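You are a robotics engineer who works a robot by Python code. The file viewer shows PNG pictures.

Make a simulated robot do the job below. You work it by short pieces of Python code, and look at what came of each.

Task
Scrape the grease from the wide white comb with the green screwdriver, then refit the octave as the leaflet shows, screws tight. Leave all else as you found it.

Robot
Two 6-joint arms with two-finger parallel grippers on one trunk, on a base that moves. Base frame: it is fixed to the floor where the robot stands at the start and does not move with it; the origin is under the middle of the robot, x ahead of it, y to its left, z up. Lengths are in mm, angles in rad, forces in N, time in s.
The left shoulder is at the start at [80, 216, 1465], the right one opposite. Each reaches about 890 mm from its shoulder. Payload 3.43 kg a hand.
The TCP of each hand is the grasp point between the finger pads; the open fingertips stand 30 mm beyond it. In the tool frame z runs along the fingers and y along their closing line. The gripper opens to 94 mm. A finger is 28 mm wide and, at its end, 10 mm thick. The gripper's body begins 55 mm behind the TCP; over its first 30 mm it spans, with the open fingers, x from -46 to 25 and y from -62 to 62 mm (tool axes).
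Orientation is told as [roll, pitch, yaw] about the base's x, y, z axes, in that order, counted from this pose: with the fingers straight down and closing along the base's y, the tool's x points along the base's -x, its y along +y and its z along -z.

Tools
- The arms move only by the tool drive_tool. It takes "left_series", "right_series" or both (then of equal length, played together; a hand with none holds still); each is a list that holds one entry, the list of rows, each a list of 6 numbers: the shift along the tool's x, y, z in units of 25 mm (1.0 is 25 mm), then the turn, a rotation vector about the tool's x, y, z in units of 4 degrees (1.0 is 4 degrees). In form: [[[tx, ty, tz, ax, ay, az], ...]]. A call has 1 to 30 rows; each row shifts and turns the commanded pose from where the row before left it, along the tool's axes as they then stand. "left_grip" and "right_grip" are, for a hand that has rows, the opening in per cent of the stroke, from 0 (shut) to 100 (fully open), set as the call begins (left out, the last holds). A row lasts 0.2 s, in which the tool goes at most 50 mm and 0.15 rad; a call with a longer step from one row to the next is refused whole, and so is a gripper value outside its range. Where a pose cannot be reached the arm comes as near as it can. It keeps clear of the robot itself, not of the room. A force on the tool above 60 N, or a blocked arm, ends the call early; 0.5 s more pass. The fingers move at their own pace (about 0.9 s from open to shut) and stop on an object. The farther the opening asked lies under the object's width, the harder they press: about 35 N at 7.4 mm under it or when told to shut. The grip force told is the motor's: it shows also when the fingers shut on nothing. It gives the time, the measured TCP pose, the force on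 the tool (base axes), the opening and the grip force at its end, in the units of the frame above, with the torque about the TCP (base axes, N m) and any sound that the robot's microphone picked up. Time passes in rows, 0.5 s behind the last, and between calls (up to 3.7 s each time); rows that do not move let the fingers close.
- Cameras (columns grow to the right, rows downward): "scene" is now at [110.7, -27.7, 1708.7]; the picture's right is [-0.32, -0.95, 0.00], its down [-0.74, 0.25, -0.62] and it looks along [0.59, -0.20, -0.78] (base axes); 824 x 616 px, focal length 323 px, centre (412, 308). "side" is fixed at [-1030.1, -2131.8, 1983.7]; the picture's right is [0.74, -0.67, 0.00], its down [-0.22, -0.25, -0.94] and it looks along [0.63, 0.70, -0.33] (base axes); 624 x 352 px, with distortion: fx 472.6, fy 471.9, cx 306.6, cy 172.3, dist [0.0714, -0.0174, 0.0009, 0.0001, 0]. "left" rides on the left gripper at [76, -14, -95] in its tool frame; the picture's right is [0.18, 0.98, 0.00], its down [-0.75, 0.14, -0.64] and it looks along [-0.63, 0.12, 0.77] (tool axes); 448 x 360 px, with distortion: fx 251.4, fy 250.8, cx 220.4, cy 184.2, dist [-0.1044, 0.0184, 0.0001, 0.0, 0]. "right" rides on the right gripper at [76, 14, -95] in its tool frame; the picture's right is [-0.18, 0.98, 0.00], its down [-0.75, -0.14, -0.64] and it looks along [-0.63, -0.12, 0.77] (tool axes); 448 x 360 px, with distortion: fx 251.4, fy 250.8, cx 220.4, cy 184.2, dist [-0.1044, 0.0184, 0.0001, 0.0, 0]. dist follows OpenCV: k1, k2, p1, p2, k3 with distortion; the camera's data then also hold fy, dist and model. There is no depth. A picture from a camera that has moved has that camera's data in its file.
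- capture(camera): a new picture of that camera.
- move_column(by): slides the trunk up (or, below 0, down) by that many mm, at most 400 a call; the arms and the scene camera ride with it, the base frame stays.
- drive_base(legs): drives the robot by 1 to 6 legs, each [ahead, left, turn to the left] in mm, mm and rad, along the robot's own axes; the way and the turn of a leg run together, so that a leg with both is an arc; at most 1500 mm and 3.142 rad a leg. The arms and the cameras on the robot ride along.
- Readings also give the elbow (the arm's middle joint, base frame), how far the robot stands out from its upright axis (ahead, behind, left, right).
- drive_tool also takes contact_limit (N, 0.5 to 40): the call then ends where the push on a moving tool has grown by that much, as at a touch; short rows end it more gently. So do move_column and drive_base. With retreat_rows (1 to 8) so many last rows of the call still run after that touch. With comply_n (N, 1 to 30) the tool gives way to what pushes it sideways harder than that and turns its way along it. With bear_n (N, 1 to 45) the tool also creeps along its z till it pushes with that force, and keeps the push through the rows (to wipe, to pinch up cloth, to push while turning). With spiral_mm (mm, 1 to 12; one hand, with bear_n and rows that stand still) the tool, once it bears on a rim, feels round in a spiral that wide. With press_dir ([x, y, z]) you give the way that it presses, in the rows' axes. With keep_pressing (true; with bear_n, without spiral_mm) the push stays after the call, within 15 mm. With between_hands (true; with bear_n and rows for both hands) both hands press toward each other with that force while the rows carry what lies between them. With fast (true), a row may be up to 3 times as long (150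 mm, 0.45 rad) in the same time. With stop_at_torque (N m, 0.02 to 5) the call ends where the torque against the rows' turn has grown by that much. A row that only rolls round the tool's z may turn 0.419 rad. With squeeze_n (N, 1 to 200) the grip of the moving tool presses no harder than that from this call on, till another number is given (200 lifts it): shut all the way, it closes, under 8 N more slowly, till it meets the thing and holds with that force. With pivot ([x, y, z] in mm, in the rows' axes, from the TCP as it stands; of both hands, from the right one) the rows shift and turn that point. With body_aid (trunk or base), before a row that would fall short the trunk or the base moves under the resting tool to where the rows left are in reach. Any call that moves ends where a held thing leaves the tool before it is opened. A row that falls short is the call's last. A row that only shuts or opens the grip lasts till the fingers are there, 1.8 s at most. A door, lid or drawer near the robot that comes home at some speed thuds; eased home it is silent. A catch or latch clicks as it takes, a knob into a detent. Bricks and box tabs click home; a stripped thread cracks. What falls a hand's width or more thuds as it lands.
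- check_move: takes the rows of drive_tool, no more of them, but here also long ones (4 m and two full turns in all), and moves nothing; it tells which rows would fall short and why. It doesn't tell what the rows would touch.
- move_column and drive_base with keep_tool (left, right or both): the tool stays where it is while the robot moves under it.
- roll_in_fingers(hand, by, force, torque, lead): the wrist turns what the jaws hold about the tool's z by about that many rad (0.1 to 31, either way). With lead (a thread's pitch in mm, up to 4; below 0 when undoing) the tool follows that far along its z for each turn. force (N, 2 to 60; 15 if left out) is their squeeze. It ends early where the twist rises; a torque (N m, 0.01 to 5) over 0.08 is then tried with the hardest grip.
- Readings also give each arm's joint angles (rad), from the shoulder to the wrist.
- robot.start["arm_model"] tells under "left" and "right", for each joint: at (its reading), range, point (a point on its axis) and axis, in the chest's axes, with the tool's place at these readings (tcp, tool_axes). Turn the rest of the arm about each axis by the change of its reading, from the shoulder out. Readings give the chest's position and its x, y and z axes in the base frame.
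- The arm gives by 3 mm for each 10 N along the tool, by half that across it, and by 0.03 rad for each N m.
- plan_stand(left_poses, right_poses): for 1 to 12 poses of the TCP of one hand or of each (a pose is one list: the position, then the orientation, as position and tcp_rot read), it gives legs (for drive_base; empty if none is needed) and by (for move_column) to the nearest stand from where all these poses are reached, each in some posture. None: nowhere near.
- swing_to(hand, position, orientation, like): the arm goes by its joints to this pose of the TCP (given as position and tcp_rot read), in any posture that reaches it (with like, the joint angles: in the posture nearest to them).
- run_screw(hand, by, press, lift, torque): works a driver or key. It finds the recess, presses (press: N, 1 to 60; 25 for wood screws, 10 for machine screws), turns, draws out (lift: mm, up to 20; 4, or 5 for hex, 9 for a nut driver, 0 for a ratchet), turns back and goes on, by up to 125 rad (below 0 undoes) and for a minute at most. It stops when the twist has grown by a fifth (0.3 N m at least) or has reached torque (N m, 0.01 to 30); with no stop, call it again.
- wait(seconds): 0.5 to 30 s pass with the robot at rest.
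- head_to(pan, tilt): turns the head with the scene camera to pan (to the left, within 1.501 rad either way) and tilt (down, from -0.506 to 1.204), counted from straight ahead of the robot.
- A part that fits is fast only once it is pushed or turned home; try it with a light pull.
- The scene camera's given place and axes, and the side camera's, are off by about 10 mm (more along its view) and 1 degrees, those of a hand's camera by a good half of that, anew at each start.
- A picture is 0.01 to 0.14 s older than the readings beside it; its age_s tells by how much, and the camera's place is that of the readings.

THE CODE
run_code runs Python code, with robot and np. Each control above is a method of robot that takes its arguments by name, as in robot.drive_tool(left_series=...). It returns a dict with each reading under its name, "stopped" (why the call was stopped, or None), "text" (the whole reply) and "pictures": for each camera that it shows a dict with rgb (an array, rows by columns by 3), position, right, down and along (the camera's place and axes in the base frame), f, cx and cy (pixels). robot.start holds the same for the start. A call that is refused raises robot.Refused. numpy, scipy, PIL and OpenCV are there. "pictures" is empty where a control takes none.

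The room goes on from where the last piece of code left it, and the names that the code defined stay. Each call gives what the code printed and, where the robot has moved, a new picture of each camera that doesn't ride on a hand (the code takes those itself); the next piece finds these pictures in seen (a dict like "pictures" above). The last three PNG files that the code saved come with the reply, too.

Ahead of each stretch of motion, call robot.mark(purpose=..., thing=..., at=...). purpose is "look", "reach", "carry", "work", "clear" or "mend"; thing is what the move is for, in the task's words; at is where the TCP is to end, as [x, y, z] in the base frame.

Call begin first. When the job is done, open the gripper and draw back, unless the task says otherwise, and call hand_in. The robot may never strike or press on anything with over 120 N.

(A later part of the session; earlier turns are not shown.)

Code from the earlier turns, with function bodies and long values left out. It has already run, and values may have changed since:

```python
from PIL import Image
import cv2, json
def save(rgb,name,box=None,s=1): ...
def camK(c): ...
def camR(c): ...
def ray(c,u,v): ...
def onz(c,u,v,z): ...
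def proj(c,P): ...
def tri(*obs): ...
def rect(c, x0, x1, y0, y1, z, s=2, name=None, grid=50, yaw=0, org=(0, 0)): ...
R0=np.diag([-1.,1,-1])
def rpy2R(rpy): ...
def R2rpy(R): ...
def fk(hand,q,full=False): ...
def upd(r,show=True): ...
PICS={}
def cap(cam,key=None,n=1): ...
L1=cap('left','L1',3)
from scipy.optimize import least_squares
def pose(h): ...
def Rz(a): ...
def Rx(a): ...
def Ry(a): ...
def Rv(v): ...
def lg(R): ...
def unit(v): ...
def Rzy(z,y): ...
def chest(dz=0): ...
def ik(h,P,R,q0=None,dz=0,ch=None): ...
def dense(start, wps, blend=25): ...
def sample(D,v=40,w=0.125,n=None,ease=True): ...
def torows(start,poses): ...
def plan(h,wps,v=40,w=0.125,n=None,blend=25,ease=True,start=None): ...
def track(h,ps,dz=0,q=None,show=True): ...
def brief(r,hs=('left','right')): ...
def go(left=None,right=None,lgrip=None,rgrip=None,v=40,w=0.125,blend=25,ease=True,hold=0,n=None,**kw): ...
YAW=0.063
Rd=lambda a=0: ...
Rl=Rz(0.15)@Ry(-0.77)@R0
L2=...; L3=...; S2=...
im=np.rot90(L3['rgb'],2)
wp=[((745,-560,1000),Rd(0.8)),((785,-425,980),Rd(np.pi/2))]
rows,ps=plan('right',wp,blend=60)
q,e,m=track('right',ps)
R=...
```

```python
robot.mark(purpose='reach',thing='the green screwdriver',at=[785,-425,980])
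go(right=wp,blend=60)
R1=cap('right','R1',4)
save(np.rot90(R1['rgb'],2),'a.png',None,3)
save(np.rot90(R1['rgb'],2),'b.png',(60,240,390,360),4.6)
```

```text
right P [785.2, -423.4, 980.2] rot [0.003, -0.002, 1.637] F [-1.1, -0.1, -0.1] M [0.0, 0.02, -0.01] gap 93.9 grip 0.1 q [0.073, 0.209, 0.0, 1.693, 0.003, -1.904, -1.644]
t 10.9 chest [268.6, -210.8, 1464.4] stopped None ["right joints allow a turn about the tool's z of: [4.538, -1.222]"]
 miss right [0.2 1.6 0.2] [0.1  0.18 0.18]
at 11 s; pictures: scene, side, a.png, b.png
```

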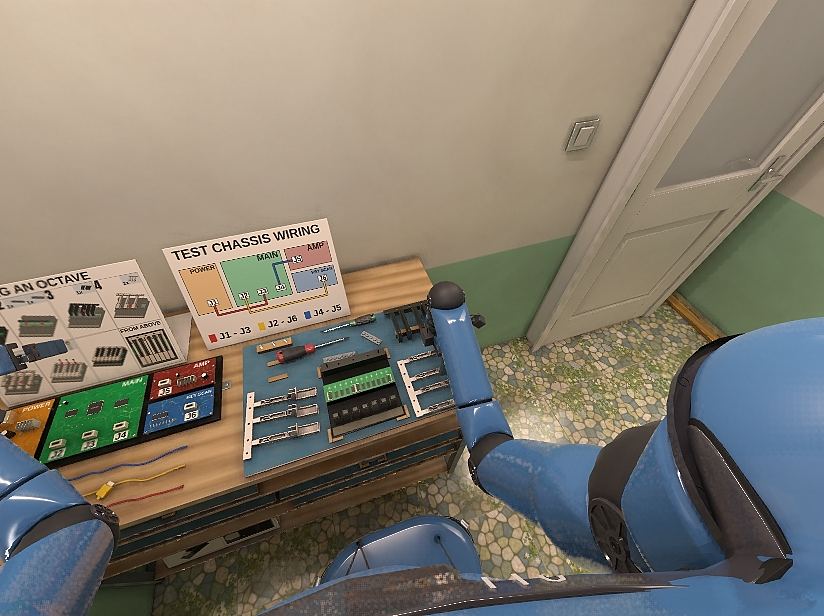

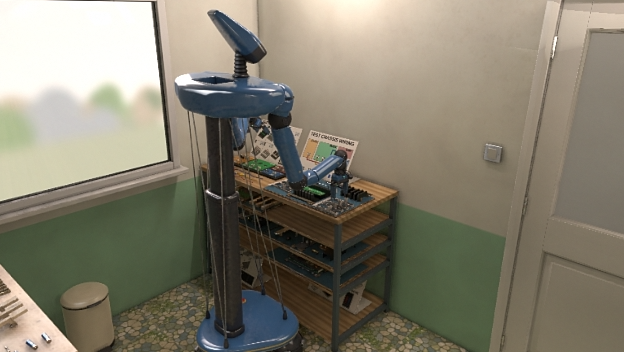

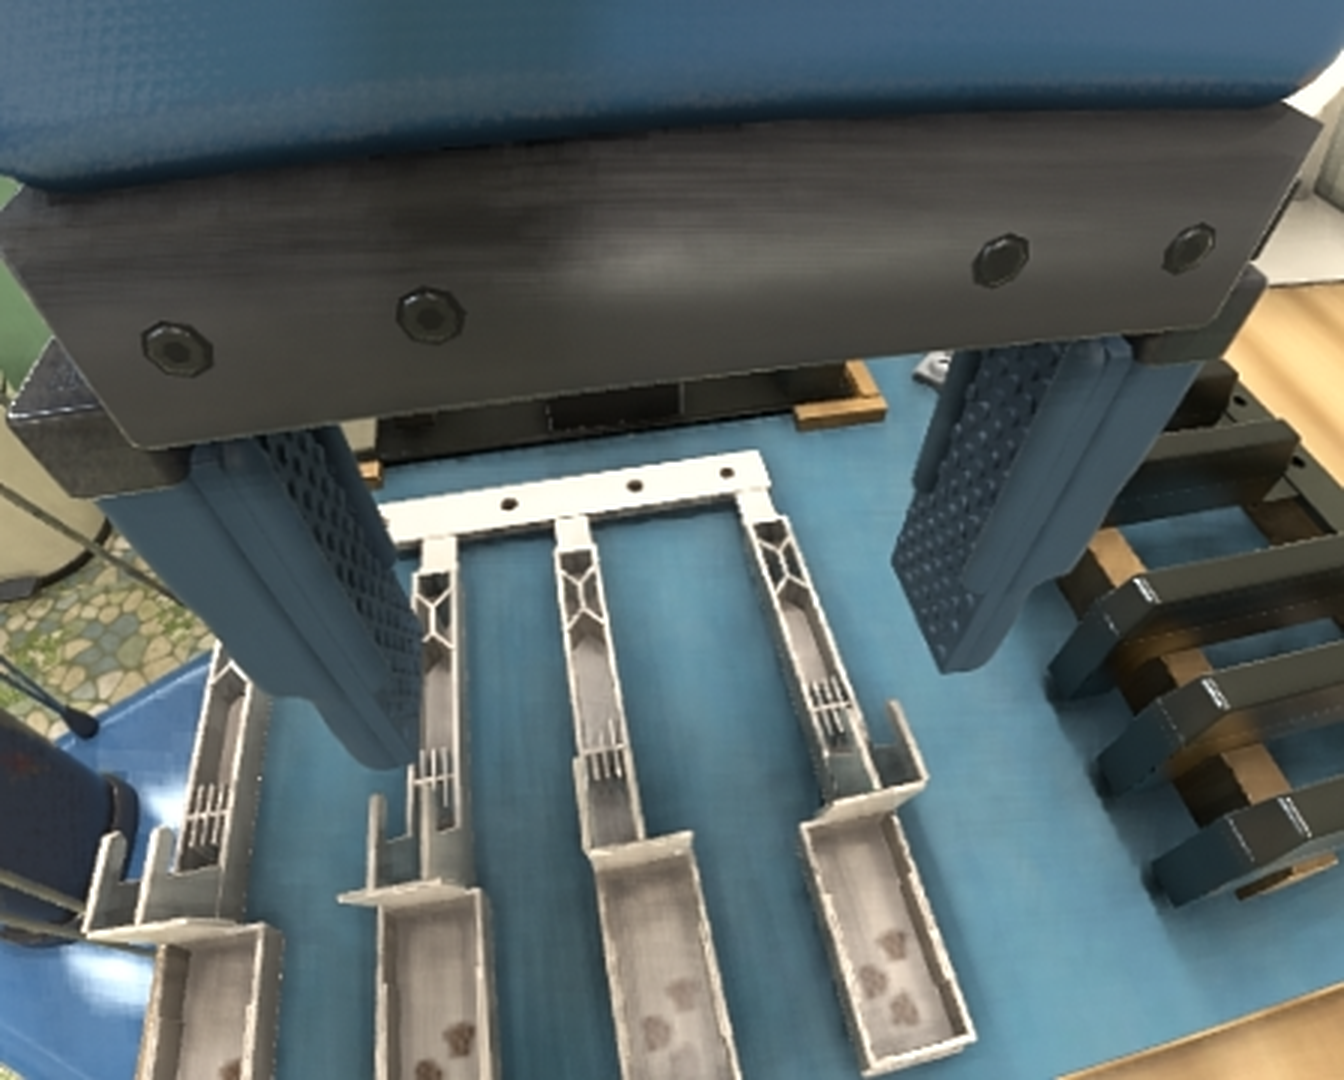

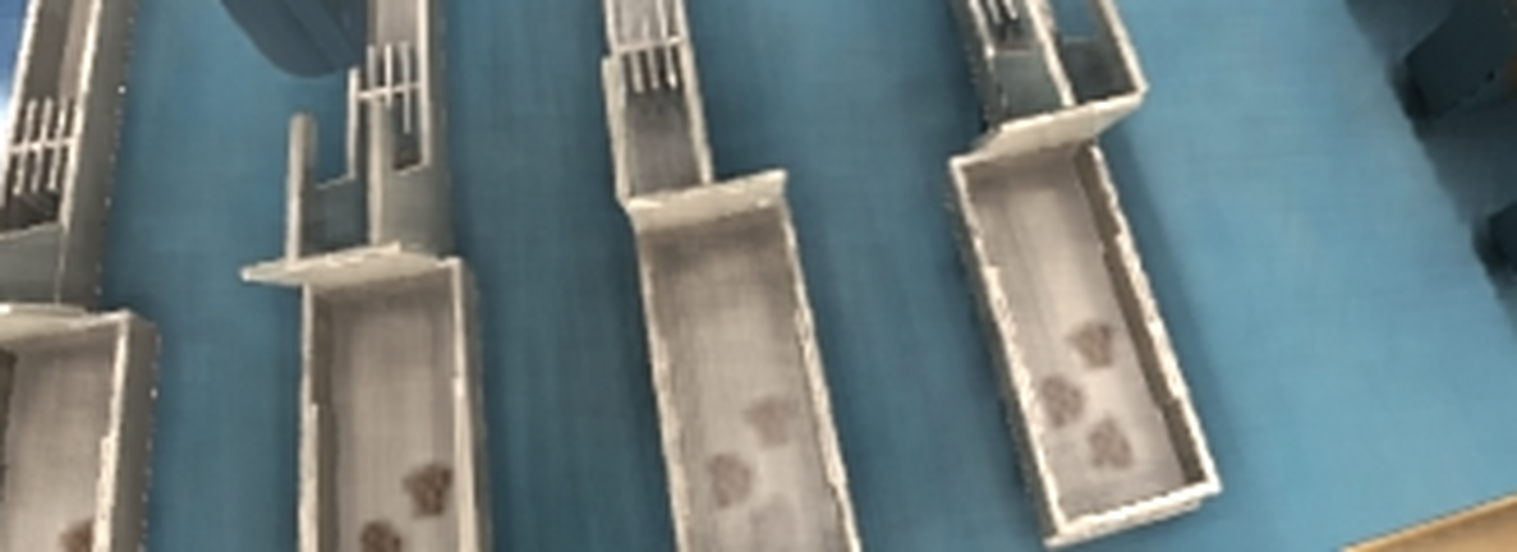

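```python
def zoom(c,box,s=6,name='a.png',pts=None,gamma=1.0,step=10,lines=None,ret=False):
    x0,y0,x1,y1=[int(b) for b in box]
    a=np.asarray(c['rgb']).astype(np.float32)/255
    a=(a**gamma*255).astype(np.uint8)
    im=np.ascontiguousarray(np.array(Image.fromarray(a).crop((x0,y0,x1,y1)).resize((int((x1-x0)*s),int((y1-y0)*s)),Image.BICUBIC)))
    T=lambda u,v:(int(round((u-x0+0.5)*s-0.5)),int(round((v-y0+0.5)*s-0.5)))
    if step:
        for u in range(-(-x0//step)*step,x1,step):
            x=T(u,0)[0];cv2.line(im,(x,0),(x,7),(255,255,0),1)
            if u%(2*step)==0: cv2.putText(im,str(u),(x-12,19),0,0.4,(255,255,0),1)
        for v in range(-(-y0//step)*step,y1,step):
            y=T(0,v)[1];cv2.line(im,(0,y),(7,y),(255,255,0),1)
            if v%(2*step)==0: cv2.putText(im,str(v),(9,y+4),0,0.4,(255,255,0),1)
    if pts is not None:
        for u,v in pts:
            if abs(u)<5000 and abs(v)<5000: cv2.drawMarker(im,T(u,v),(255,0,255),cv2.MARKER_CROSS,9,1)
    if lines is not None:
        for ln in lines:
            for a_,b_ in zip(ln[:-1],ln[1:]): cv2.line(im,T(*a_),T(*b_),(255,0,255),1,cv2.LINE_AA)
    if ret: return im
    Image.fromarray(im).save(name)
def toolcam(c):
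    R=rpy2R(c['rot']);d=dict(c)
    d['position']=R.T@(np.array(c['position'])-c['tcp'])
    for k in('right','down','along'): d[k]=R.T@np.array(c[k])
    return d
for c in (L1,L2,L3,R1):
    t=toolcam(c);print(t['position'],np.round(camR(t).T.ravel(),4).tolist())
fp=[(x,y,z) for x in(-14,14) for y in(-47.2,47.2,-57.2,57.2) for z in(30,0)]+[(25,y,-55) for y in(-62,-47,0,47,62)]
zoom(L2,(0,80,448,330),3.3,'a.png',proj(toolcam(L2),fp),0.6)
zoom(R1,(0,80,448,330),3.3,'b.png',proj(toolcam(R1),fp),0.6)
```

```text
[ 77.22 -14.13 -95.65] [0.1859, 0.9825, -0.0017, -0.7534, 0.1414, -0.642, -0.6306, 0.1205, 0.7666]
[ 77.66 -14.96 -93.42] [0.1845, 0.9828, 0.0019, -0.7532, 0.1426, -0.6423, -0.6316, 0.1171, 0.7665]
[ 76.34 -13.7  -94.11] [0.1857, 0.9826, -0.0027, -0.7525, 0.1406, -0.6433, -0.6318, 0.1215, 0.7656]
[ 78.42  14.81 -93.81] [-0.1849, 0.9828, 0.0004, -0.753, -0.1415, -0.6426, -0.6315, -0.1192, 0.7662]
at 11 s; pictures: a.png, b.png
```

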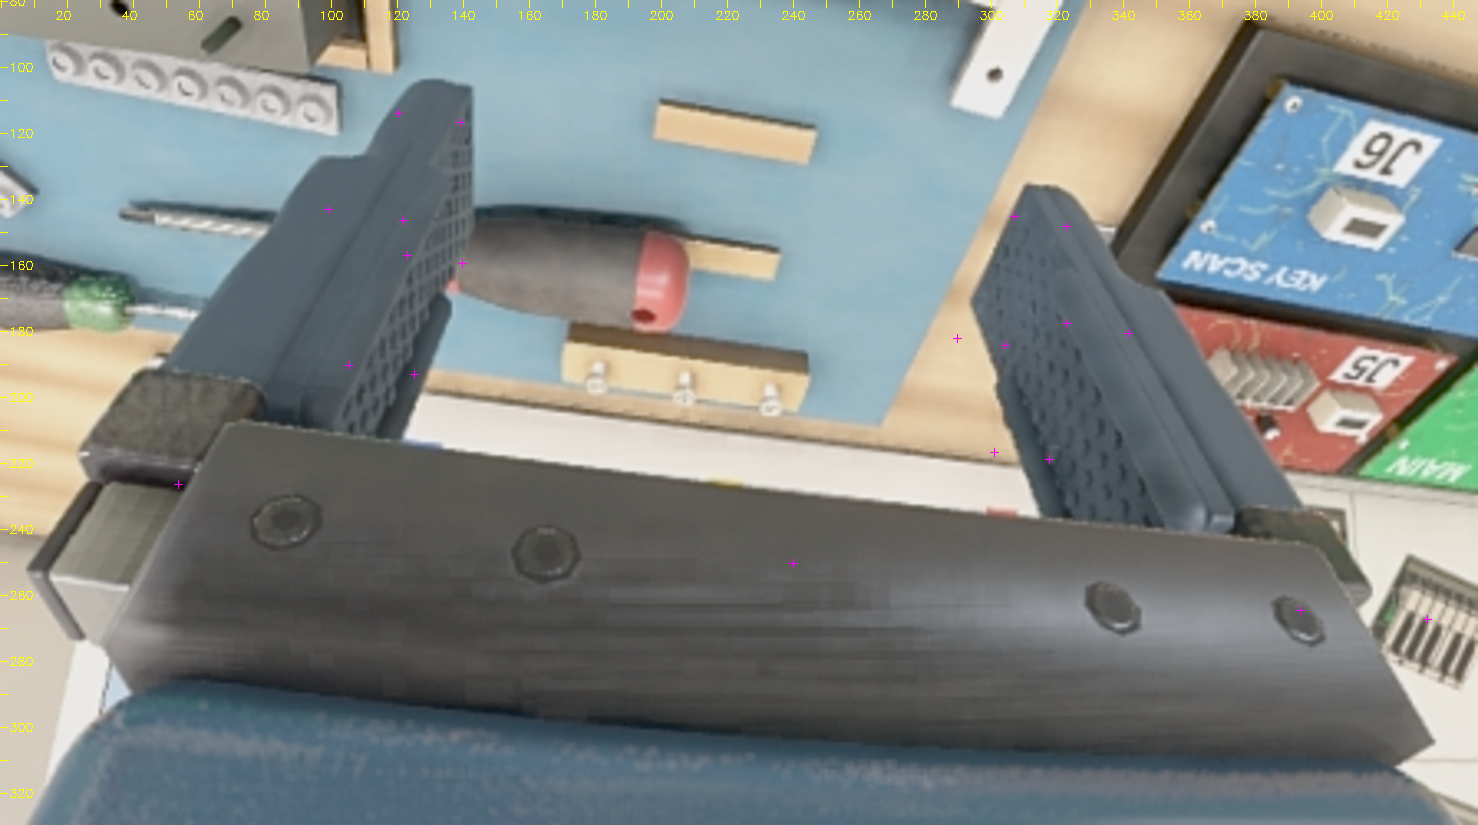

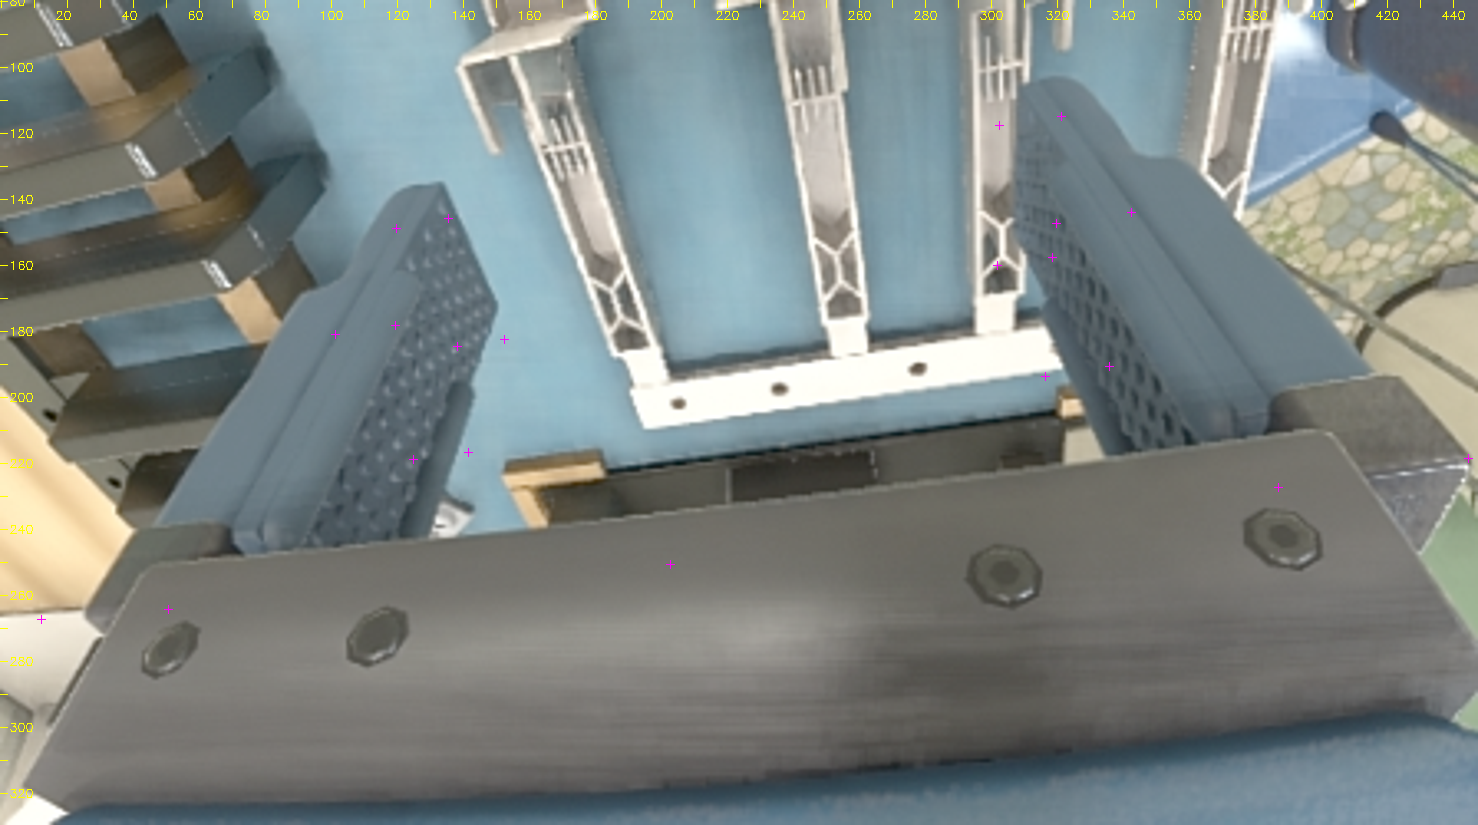

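```python
r=robot.capture(camera='right');print(r.keys()); print(r['pictures']['right']['position'],R1['position'])
def nomcam(h):
    s=1 if h=='left' else -1
    al=unit([-0.6313,0.1195*s,0.7663]);ri=np.array([0.1852*s,0.9827,0]);ri=unit(ri-al*(ri@al));dn=np.cross(al,ri)
    d={k:L1[k] for k in('f','fy','cx','cy','dist')}
    d.update(position=np.array([76.4,-14.3*s,-94.6]),right=ri,down=dn,along=al);return d
NC={h:nomcam(h) for h in('left','right')}
print(NC['left'])
def onplane(c,u,v,n,d):
    o,w=ray(c,u,v);n=np.array(n,float);return o+w*(d-o@n)/(w@n)
for u,v,y in[(142.5,106,-47.2),(142.5,148,-47.2),(310.5,136,47.2),(294.5,171,47.2)]: print(onplane(NC['left'],u,v,[0,1,0],y))
for u,v,y in[(134,135,-47),(150.5,172,-47),(308,106,47),(307.5,150,47)]: print(onplane(NC['right'],u,v,[0,1,0],y))
def mont(ims,name,cols=2):
    H=max(i.shape[0] for i in ims);W=max(i.shape[1] for i in ims);n=len(ims);rws=-(-n//cols)
    M=np.zeros((H*rws,W*cols,3),np.uint8)
    for k,i in enumerate(ims): M[(k//cols)*H:(k//cols)*H+i.shape[0],(k%cols)*W:(k%cols)*W+i.shape[1]]=i
    Image.fromarray(M).save(name)
mont([zoom(L3,(100,95,170,185),7,gamma=.6,ret=True),zoom(L3,(280,115,350,205),7,gamma=.6,ret=True),zoom(L2,(100,95,170,185),7,gamma=.6,ret=True),zoom(R,(100,115,170,205),7,gamma=.6,ret=True),zoom(R,(280,95,350,185),7,gamma=.6,ret=True),zoom(R1,(280,95,350,185),7,gamma=.6,ret=True)],'a.png',3)
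```

```text
dict_keys(['stopped', 'text', 'taken', 'pictures'])
[ 775.9 -502.8 1073.9] [ 775.9 -502.8 1073.9]
{'f': 251.4, 'fy': 250.8, 'cx': 220.4, 'cy': 184.2, 'dist': array([-0.1 ,  0.02,  0.  ,  0.  ,  0.  ]), 'position': array([ 76.4, -14.3, -94.6]), 'right': array([ 0.19,  0.98, -0.  ]), 'down': array([-0.75,  0.14, -0.64]), 'along': array([-0.63,  0.12,  0.77])}
[ 13.75 -47.2   40.48]
[-14.59 -47.2   40.5 ]
[19.52 47.2  27.24]
[-5.14 47.2  27.13]
[ 17.68 -47.    31.56]
[ -9.27 -47.    31.41]
[22.29 47.   20.39]
[-2.46 47.   19.28]
Traceback (most recent call last):
  File "code15", line 19, in <module>
    mont([zoom(L3,(100,95,170,185),7,gamma=.6,ret=True),zoom(L3,(280,115,350,205),7,gamma=.6,ret=True),zoom(L2,(100,95,170,185),7,gamma=.6,ret=True),zoom(R,(100,115,170,205),7,gamma=.6,ret=True),zoom(R,(280,95,350,185),7,gamma=.6,ret=True),zoom(R1,(280,95,350,185),7,gamma=.6,ret=True)],'a.png',3)
                                                                                                                                                     ~~~~^^^^^^^^^^^^^^^^^^^^^^^^^^^^^^^^^^^^^^^^^
  File "code14", line 4, in zoom
    a=np.asarray(c['rgb']).astype(np.float32)/255
                 ~^^^^^^^
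IndexError: only integers, slices (`:`), ellipsis (`...`), numpy.newaxis (`None`) and integer or boolean arrays are valid indices
at 11 s; pictures: none, as the robot has not moved
```

```python
mont([zoom(L3,(100,95,170,185),7,gamma=.6,ret=True),zoom(L3,(280,115,350,205),7,gamma=.6,ret=True),zoom(L2,(100,95,170,185),7,gamma=.6,ret=True),zoom(R1,(100,115,170,205),7,gamma=.6,ret=True),zoom(R1,(280,95,350,185),7,gamma=.6,ret=True),zoom(L2,(280,115,350,205),7,gamma=.6,ret=True)],'a.png',3)
def patches(c,uvs,h=16,s=9,gamma=.7,mark=True):
    return [zoom(c,(int(u)-h,int(v)-h,int(u)+h,int(v)+h),s,gamma=gamma,step=5,pts=[(u,v)] if mark else None,ret=True) for u,v in uvs]
LS=[(86,237.5),(164.8,247),(336.5,263.5),(393,267.3)];RS=[(51,276),(114,272),(303.8,253.8),(388,242.6)]
mont(patches(L2,LS)+patches(R1,RS)+patches(L2,[(68,207),(400,245),(434,304.5),(32,277)])+patches(R1,[(43,252),(403,210),(5,322),(446,277)]),'b.png',4)
```

```text
at 11 s; pictures: a.png, b.png
```

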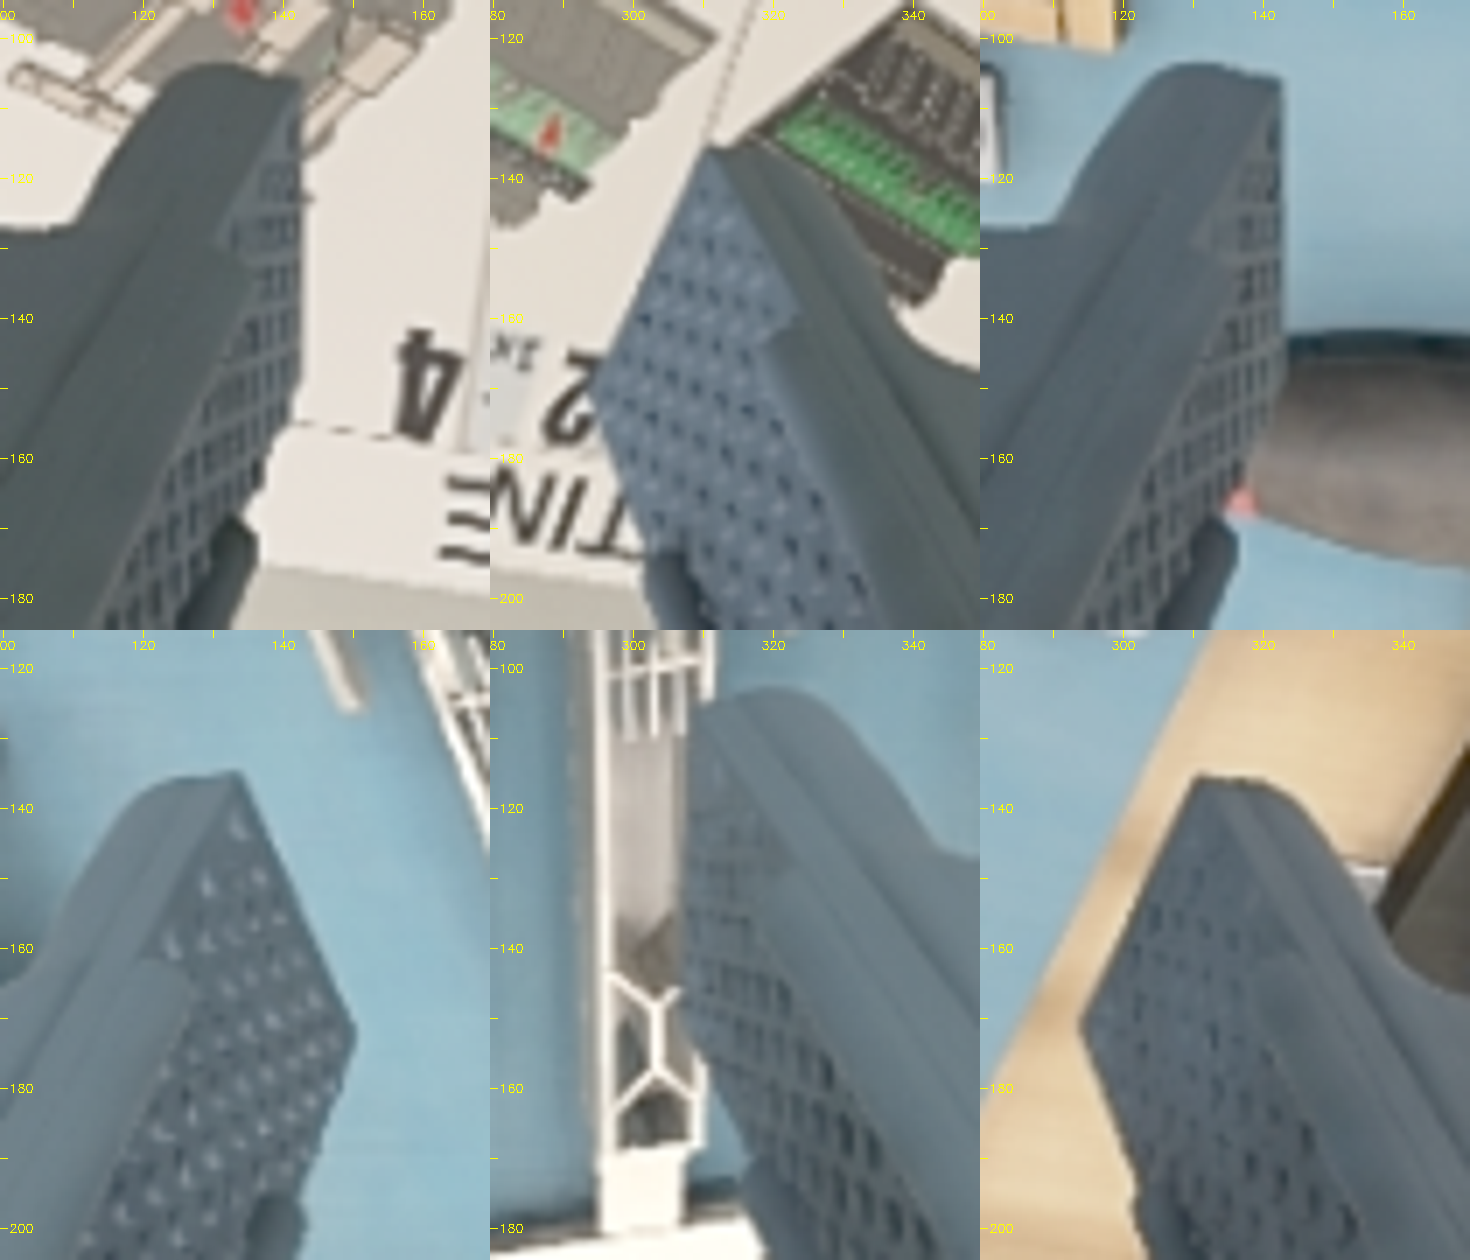

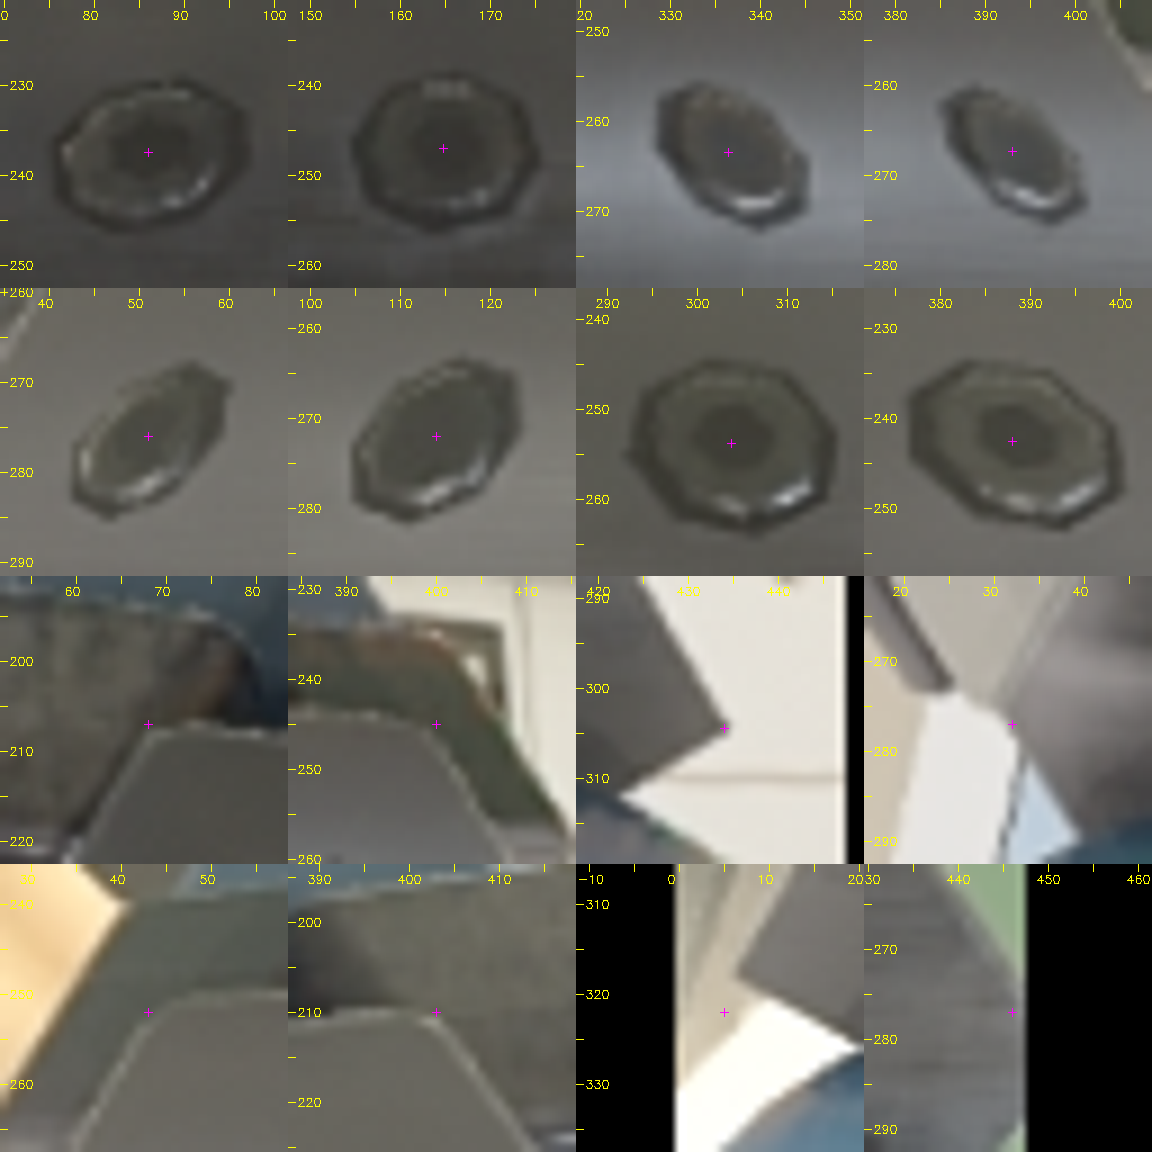

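```python
zoom(L1,(60,0,400,190),4.4,'a.png',gamma=.7)
zoom(L2,(0,0,400,215),3.75,'b.png',gamma=.7)
zoom(S2,(235,290,490,480),5.8,'c.png',gamma=.7)
```

```text
at 11 s; pictures: a.png, b.png, c.png
```

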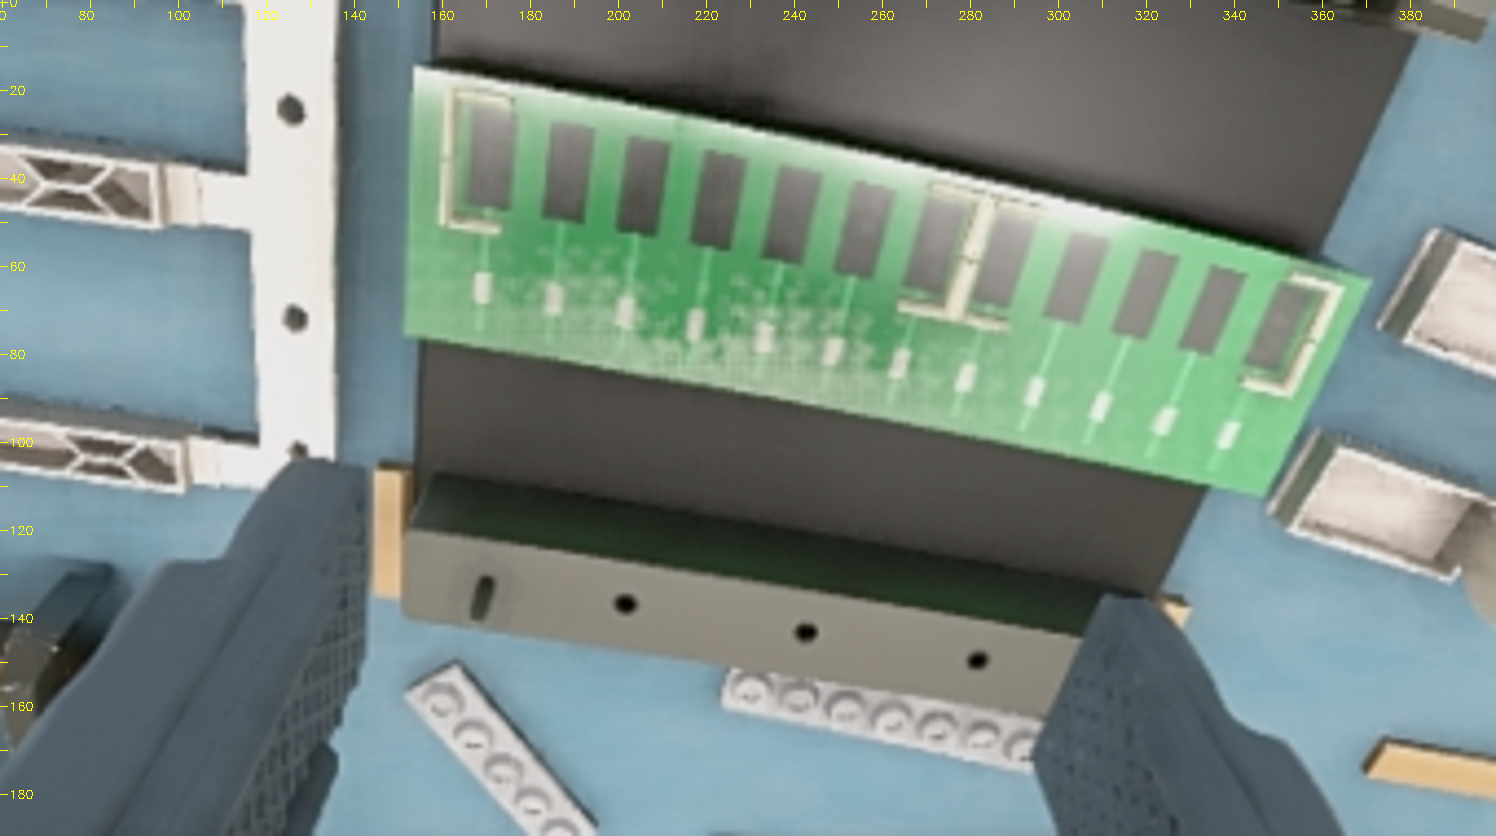

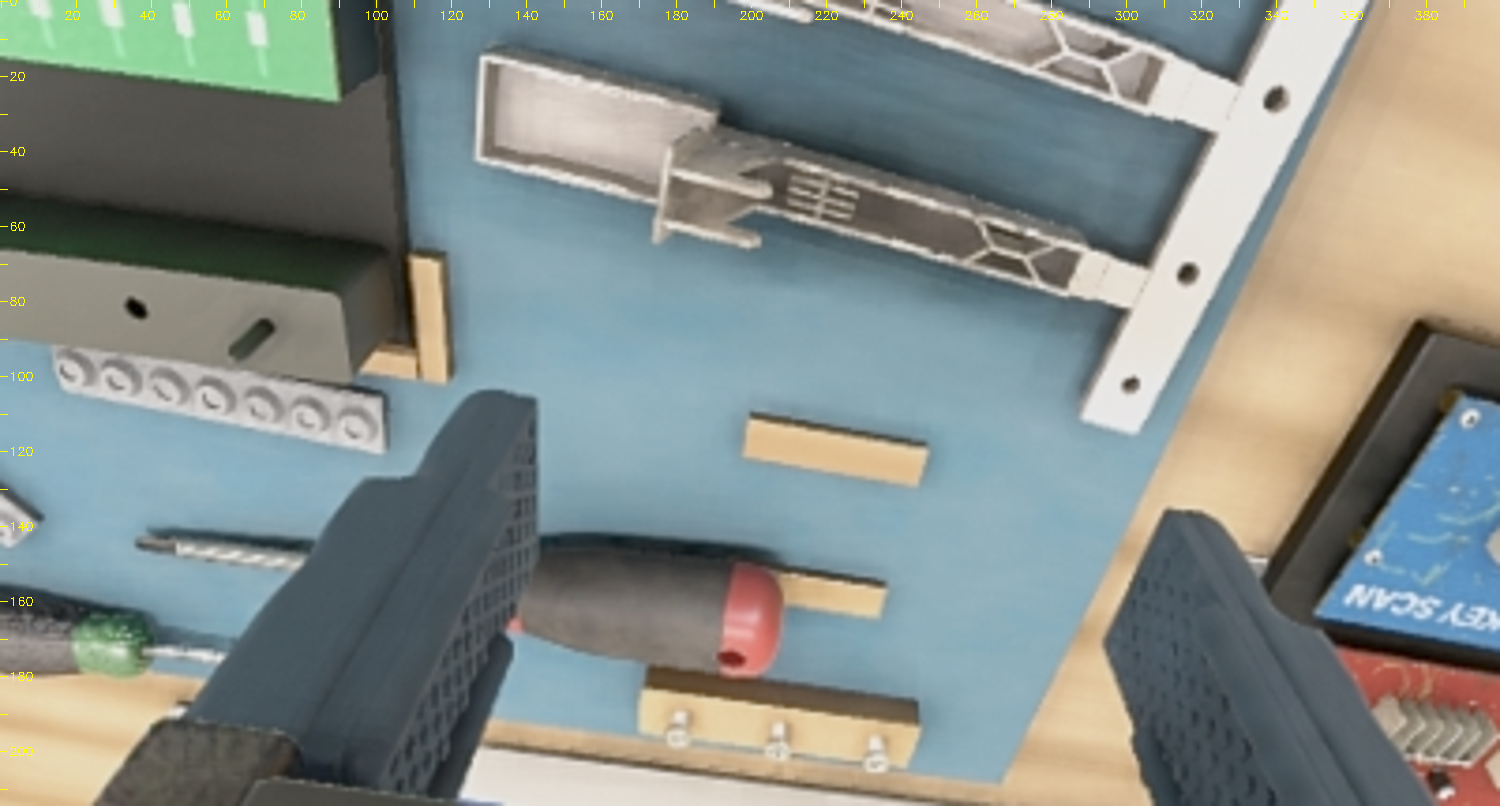

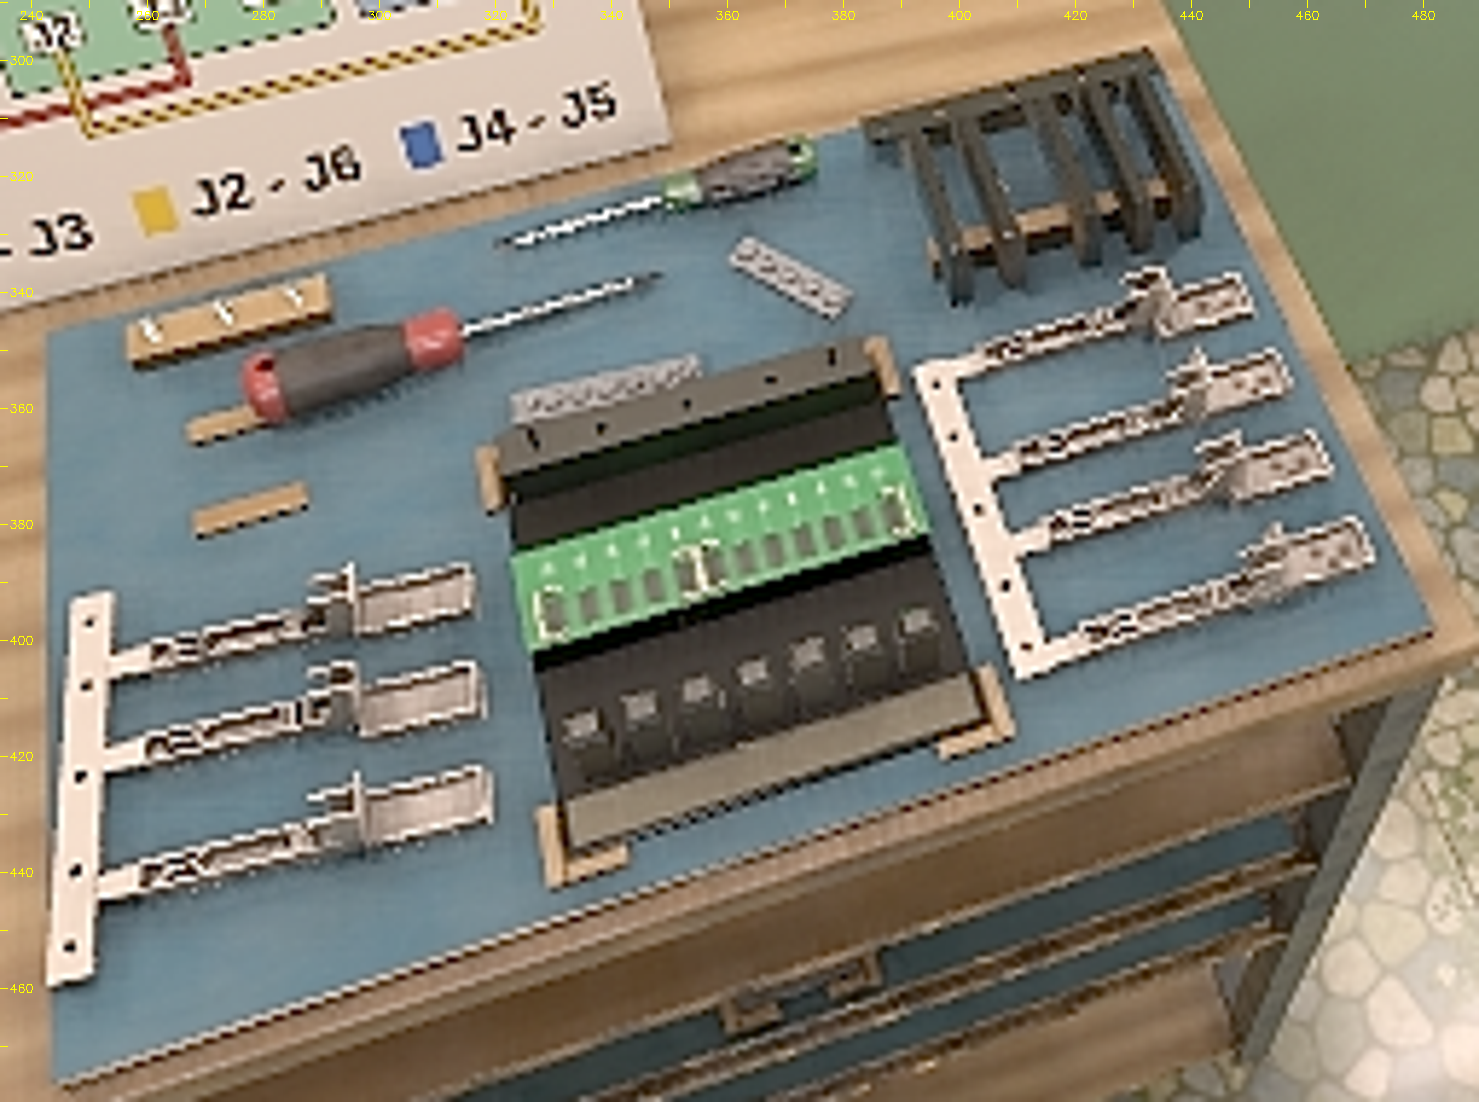

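```python
def Z(box,s): return lambda X,Y:(box[0]+(X+0.5)/s-0.5,box[1]+(Y+0.5)/s-0.5)
def blob(c,u,v,r=4,dark=True,it=3):
    g=np.asarray(c['rgb']).astype(float).mean(2)
    if not dark: g=-g
    for _ in range(it):
        ui,vi=int(round(u)),int(round(v));R_=int(np.ceil(r))+1
        if ui-R_<0 or vi-R_<0 or ui+R_>=g.shape[1] or vi+R_>=g.shape[0]: return u,v
        p=g[vi-R_:vi+R_+1,ui-R_:ui+R_+1];V,U=np.mgrid[vi-R_:vi+R_+1,ui-R_:ui+R_+1]
        d=np.hypot(U-u,V-v);m=d<=r;bg=np.median(p[(d>r-1)&(d<=r+1)]);lo=p[m].min()
        w=np.clip((bg-p)/(bg-lo+1e-6)-0.25,0,0.5)*m
        if w.sum()<=0: break
        u,v=(w*U).sum()/w.sum(),(w*V).sum()/w.sum()
    return float(u),float(v)
OBS={}   # (view,name)->(u,v,sigma)
VH={'L1':'left','L2':'left','R1':'right','S2':'scene'}
def ob(view,name,uv,sg=0.6,b=None,dark=True):
    if b: uv=blob(PICS[view],*uv,r=b,dark=dark)
    OBS[(view,name)]=(uv[0],uv[1],sg)
z=Z((60,0),4.4)
for n,p in dict(W2=(295,318),W3=(290,109),H3=(625,603),H2=(806,632),H1=(978,660)).items(): ob('L1',n,z(*p),0.3,5)
for n,p in dict(pFR=(414,65),pBR=(404,335),pFL=(1372,280),pBL=(1262,495),sl1=(1385,741),sl4=(1364,773)).items(): ob('L1',n,z(*p),0.7)
for i,p in enumerate([(483,287),(554,299),(625,312),(695,324),(764,337),(832,350),(899,364),(966,378),(1035,392),(1100,406),(1164,421),(1228,435)]): ob('L1','d%d'%(i+1),z(*p),0.5)
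for i,p in enumerate([(752,688),(801,697),(848,707),(894,716),(940,726),(986,736)]): ob('L1','ld%d'%(i+1),z(*p),0.8)
z=Z((0,0),3.75)
for n,p in dict(H1=(136,307),N1=(1131,384),N2=(1188,272),N3=(1275,99)).items(): ob('L2',n,z(*p),0.3,5)
for n,p in dict(pBL=(337,101),d12=(258,30),d11=(185,20),d10=(113,10),sl1=(751,415),sl2=(928,446),sl3=(918,486),sl4=(744,455),rtip=(135,541),mBL=(1000,782)).items(): ob('L2',n,z(*p),0.7)
for i,p in enumerate([(72,368),(119,376),(166,385),(212,394),(260,404),(308,413),(356,423)]): ob('L2','ld%d'%(i+1),z(*p),0.8)
z=Z((235,290),5.8)
for n,p in dict(W1=(936,384),W2=(954,437),W3=(977,510),W4=(1005,586),W5=(1026,647),H3=(770,379),H2=(687,403),H1=(600,428),N1=(90,622),N2=(86,686),N3=(80,776),N4=(76,871),N5=(69,946)).items(): ob('S2',n,z(*p),0.25,1.9)
for n,p in dict(pBL=(513,553),pBR=(900,444),pFR=(932,533),pFL=(530,652),mBL=(47,332),sl1=(308,503),sl2=(195,535),sl3=(193,513),sl4=(303,482),rtip=(664,274)).items(): ob('S2',n,z(*p),0.6)
for i,p in enumerate([(879,463),(850,474),(822,483),(792,493),(763,503),(735,511),(706,520),(675,531),(644,540),(612,549),(579,560),(547,569)]): ob('S2','d%d'%(i+1),z(*p),0.6)
for n,p in dict(W1=(205,201.6),W2=(235.7,197.3),W3=(277.7,191.2)).items(): ob('R1',n,p,0.3,4)
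ob('L1','rtip',(447-682/3,359-499/3),1.0)
# tool features: name -> (u,v)
TF={'left':dict(fn_m=(142.6,105.6),ff_m=(142.8,149),fn_p=(310.5,135.2),ff_p=(293.7,171),s2_m=(86.2,238),s1_m=(165,247.3),s1_p=(337,263.8),s2_p=(393.3,267.8),c_m=(67.8,207.2),c_p=(399.8,245.3),e_p=(434.3,305)),
    'right':dict(fn_m=(133.5,134.5),ff_m=(150.6,172),fn_p=(307.7,105.5),ff_p=(307,151),s2_m=(51.2,276.4),s1_m=(114,272.4),s1_p=(304,254),s2_p=(388.3,242.9),c_m=(43.8,250.6),c_p=(403,210.3),e_m=(6.3,317.5))}
GAP={'left':94.2,'right':94.2}
def mkcam(base,pos,Rm):
    d={k:base[k] for k in base if k in('f','fy','cx','cy','dist','rgb','tcp','rot')};d.update(position=pos,right=Rm[:,0],down=Rm[:,1],along=Rm[:,2]);return d
def fproj(c,P):
    q=(np.atleast_2d(P)-c['position'])@camR(c);xn=q[:,0]/q[:,2];yn=q[:,1]/q[:,2]
    d=c.get('dist',np.zeros(5));r2=xn**2+yn**2;k=1+d[0]*r2+d[1]*r2**2
    return np.stack([c['f']*(xn*k+2*d[2]*xn*yn+d[3]*(r2+2*xn**2))+c['cx'],c.get('fy',c['f'])*(yn*k+d[2]*(r2+2*yn**2)+2*d[3]*xn*yn)+c['cy']],1)
def ortho(M): U,_,Vt=np.linalg.svd(M);return U@Vt
def viewtcp(c,h):
    # mean of the two noisy samples of the hand's pose
    Rc=ortho(camR(c))@camR(NC[h]).T;Pc=np.array(c['position'])-Rc@NC[h]['position']
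    Rr=rpy2R(c['rot']);Rm=Rr@Rv(0.5*lg(Rr.T@Rc));return 0.5*(Pc+c['tcp']),Rm
MOUNT={'left':np.zeros(6),'right':np.zeros(6),'scene':np.zeros(6)};VD={};PT={}
def mount(h,x=None):
    x=MOUNT[h] if x is None else x
    return mkcam(NC[h],NC[h]['position']+x[:3],Rv(x[3:]/1000)@camR(NC[h]))
def wcam(view,xm=None,xv=None):
    c=PICS[view];h=VH[view];xm=MOUNT[h] if xm is None else xm;xv=VD.get(view,np.zeros(6)) if xv is None else xv
    if h=='scene':
        Rm=ortho(camR(c));return mkcam(c,np.array(c['position'])+Rm@xm[:3]+xv[:3],Rv(xv[3:]/1000)@Rm@Rv(xm[3:]/1000))
    if 'PR' not in c: c['PR']=viewtcp(c,h)
    P,Rt=c['PR'];P=P+xv[:3];Rt=Rv(xv[3:]/1000)@Rt;m=mount(h,xm)
    d=mkcam(c,P+Rt@m['position'],Rt@camR(m));d['T']=(P,Rt);return d
TP=np.array([14,-14,30, 25,22,42,-50, 25,50,-45, 25,52,-70.])
def toolpts(tp,h):
    g=GAP[h]/2;o={}
    for sfx,s in(('_m',-1),('_p',1)):
        o['fn'+sfx]=(tp[0],s*g,tp[2]);o['ff'+sfx]=(tp[1],s*g,tp[2]);o['s1'+sfx]=(tp[3],s*tp[4],tp[6]);o['s2'+sfx]=(tp[3],s*tp[5],tp[6]);o['c'+sfx]=(tp[7],s*tp[8],tp[9]);o['e'+sfx]=(tp[10],s*tp[11],tp[12])
    return o
EXTRA=[]
def BA(show=True):
    global TP
    views=sorted({v for v,n in OBS});names=sorted({n for v,n in OBS if sum((w,n) in OBS for w in views)>1})
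    for n in names:
        if n not in PT: PT[n]=tri(*[(wcam(v),)+OBS[(v,n)][:2] for v in views if (v,n) in OBS])[0]
    x0=np.r_[MOUNT['left'],MOUNT['right'],MOUNT['scene'],TP,np.concatenate([VD.get(v,np.zeros(6)) for v in views]),np.concatenate([PT[n] for n in names])]
    iv=31;ip=iv+6*len(views);ni={n:i for i,n in enumerate(names)}
    VO={v:[n for n in names if (v,n) in OBS] for v in views}
    VA={v:(np.array([ni[n] for n in VO[v]],int),np.array([OBS[(v,n)] for n in VO[v]]).reshape(-1,3)) for v in views}
    def f(x,rep=False):
        M={'left':x[:6],'right':x[6:12],'scene':x[12:18]};tp=x[18:31];P=x[ip:].reshape(-1,3);r=[]
        for h in('left','right'):
            r+=[M[h][:3]/4,M[h][3:]/8];o=toolpts(tp,h);ks=list(TF[h])
            e=fproj(mount(h,M[h]),np.array([o[k] for k in ks],float))-np.array([TF[h][k] for k in ks]);r.append(e.ravel()/0.6)
            if rep: print(h,'tool rms %.2f'%np.sqrt((e**2).mean()))
        r+=[M['scene'][:3]/10,M['scene'][3:]/17,[(tp[0]+tp[1])/0.3,(tp[2]-30)/0.7,(tp[0]-tp[1]-27)/2,(tp[3]-25)/10,(tp[7]-tp[3])/1.5,(tp[10]-tp[7])/1.0]]
        for k,v in enumerate(views):
            xv=x[iv+6*k:iv+6*k+6];r+=[xv[:3]/(0.7 if VH[v]!='scene' else 2),xv[3:]/2.0]
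            I,O=VA[v]
            if len(I)==0: continue
            e=fproj(wcam(v,M[VH[v]],xv),P[I])-O[:,:2];r.append((e/O[:,2:]).ravel())
            if rep: print(v,'n',len(I),'rms %.2f'%np.sqrt((e**2).mean()),'dv',xv,[(n,np.round(ee,1).tolist()) for n,ee in zip(VO[v],e) if np.abs(ee).max()>1.3])
        D={n:P[i] for n,i in ni.items()}
        for fn in EXTRA: r.append(np.ravel(fn(D)))
        return np.concatenate(r)
    s=least_squares(f,x0,loss='soft_l1',f_scale=2,max_nfev=25);x=s.x
    MOUNT.update(left=x[:6].copy(),right=x[6:12].copy(),scene=x[12:18].copy());TP=x[18:31].copy()
    for k,v in enumerate(views): VD[v]=x[iv+6*k:iv+6*k+6].copy()
    for n,i in ni.items(): PT[n]=x[ip+3*i:ip+3*i+3].copy()
    if show:
        f(x,True);sd=np.sqrt(np.diag(np.linalg.pinv(s.jac.T@s.jac)))
        print('mounts',MOUNT);print('sd',sd[:18]);print('TP',TP)
BA()
for n in sorted(PT): print(n,PT[n])
```

```text
left tool rms 1.01
right tool rms 0.72
L1 n 30 rms 0.96 dv [-2.92  5.56  1.65  0.3  -0.28 -4.36] [('W2', [0.1, -4.4]), ('W3', [-0.0, -4.1]), ('pFL', [-0.7, 1.7])]
L2 n 20 rms 0.89 dv [-2.77  6.31  4.23  3.56  1.01  1.1 ] [('mBL', [-0.4, -3.5]), ('sl2', [0.0, 3.4])]
R1 n 3 rms 3.24 dv [14.36  5.26  5.31  1.23 -1.22 -1.61] [('W2', [-4.6, 0.4]), ('W3', [-6.3, 0.9])]
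S2 n 31 rms 2.21 dv [-0.27 -1.93 -2.73 -1.56  2.21 -2.28] [('H2', [-3.3, 1.0]), ('H3', [-1.5, 0.8]), ('W1', [-0.4, 3.1]), ('d1', [-3.0, -3.5]), ('d2', [-1.5, -3.7]), ('d3', [-0.4, -3.0]), ('d4', [0.5, -2.0]), ('mBL', [-2.8, -2.6]), ('pBR', [-3.4, -3.9]), ('pFL', [-1.7, 1.4]), ('pFR', [-2.2, -3.7]), ('sl2', [-8.5, -1.7]), ('sl3', [-8.2, 1.7])]
mounts {'left': array([-2.45, -3.8 , -2.2 , -6.18, -0.91,  3.86]), 'right': array([-4.75, -1.29,  2.  ,  3.57, -1.93,  0.66]), 'scene': array([ 2.4 ,  1.8 ,  2.57, -2.03,  3.66,  0.47])}
sd [0.85 0.65 1.   2.88 5.37 3.56 0.81 0.52 0.98 2.48 5.5  3.22 7.48 6.83 8.63 7.65 8.04 6.97]
TP [ 14.13 -13.17  30.68  24.04  21.89  39.87 -62.09  22.96  48.41 -52.83  21.74  49.88 -71.57]
H1 [ 836.   -161.24  927.74]
H2 [ 870.47 -188.17  871.14]
H3 [ 890.3  -236.59  841.97]
N1 [798.41  61.03 933.5 ]
N2 [773.31  63.42 928.83]
N3 [738.36  68.27 918.95]
W1 [ 828.16 -315.74  893.2 ]
W2 [ 801.64 -321.49  897.39]
W3 [ 762.19 -324.05  897.42]
d1 [ 765.45 -272.19  985.65]
d10 [ 776.49 -157.49  922.13]
d11 [ 775.76 -143.29  922.03]
d12 [ 774.85 -128.91  922.05]
d2 [ 766.9  -263.22  978.6 ]
d3 [ 769.73 -253.24  966.74]
d4 [ 773.41 -241.49  950.88]
d5 [ 777.27 -227.86  934.61]
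d6 [ 779.18 -213.69  925.56]
d7 [ 780.96 -198.54  917.71]
d8 [ 782.55 -182.14  909.92]
d9 [ 782.06 -166.42  908.46]
ld1 [ 874.67 -203.74  897.28]
ld2 [ 874.4  -190.51  897.22]
ld3 [ 874.51 -177.47  897.08]
ld4 [ 874.4  -164.61  897.14]
ld5 [ 874.6  -151.35  897.05]
ld6 [ 874.44 -137.99  897.22]
mBL [1059.49  148.26  809.43]
pBL [ 784.97 -114.25  921.64]
pBR [ 774.75 -282.35  983.03]
pFL [ 741.82 -109.74  910.54]
pFR [ 746.1  -291.15  948.11]
rtip [ 933.43 -199.74  897.92]
sl1 [852.87 -17.14 888.39]
sl2 [ 735.97  -20.94 1104.31]
sl3 [ 737.28  -20.69 1103.75]
sl4 [865.51 -15.92 888.13]
at 11 s; pictures: none, as the robot has not moved
```

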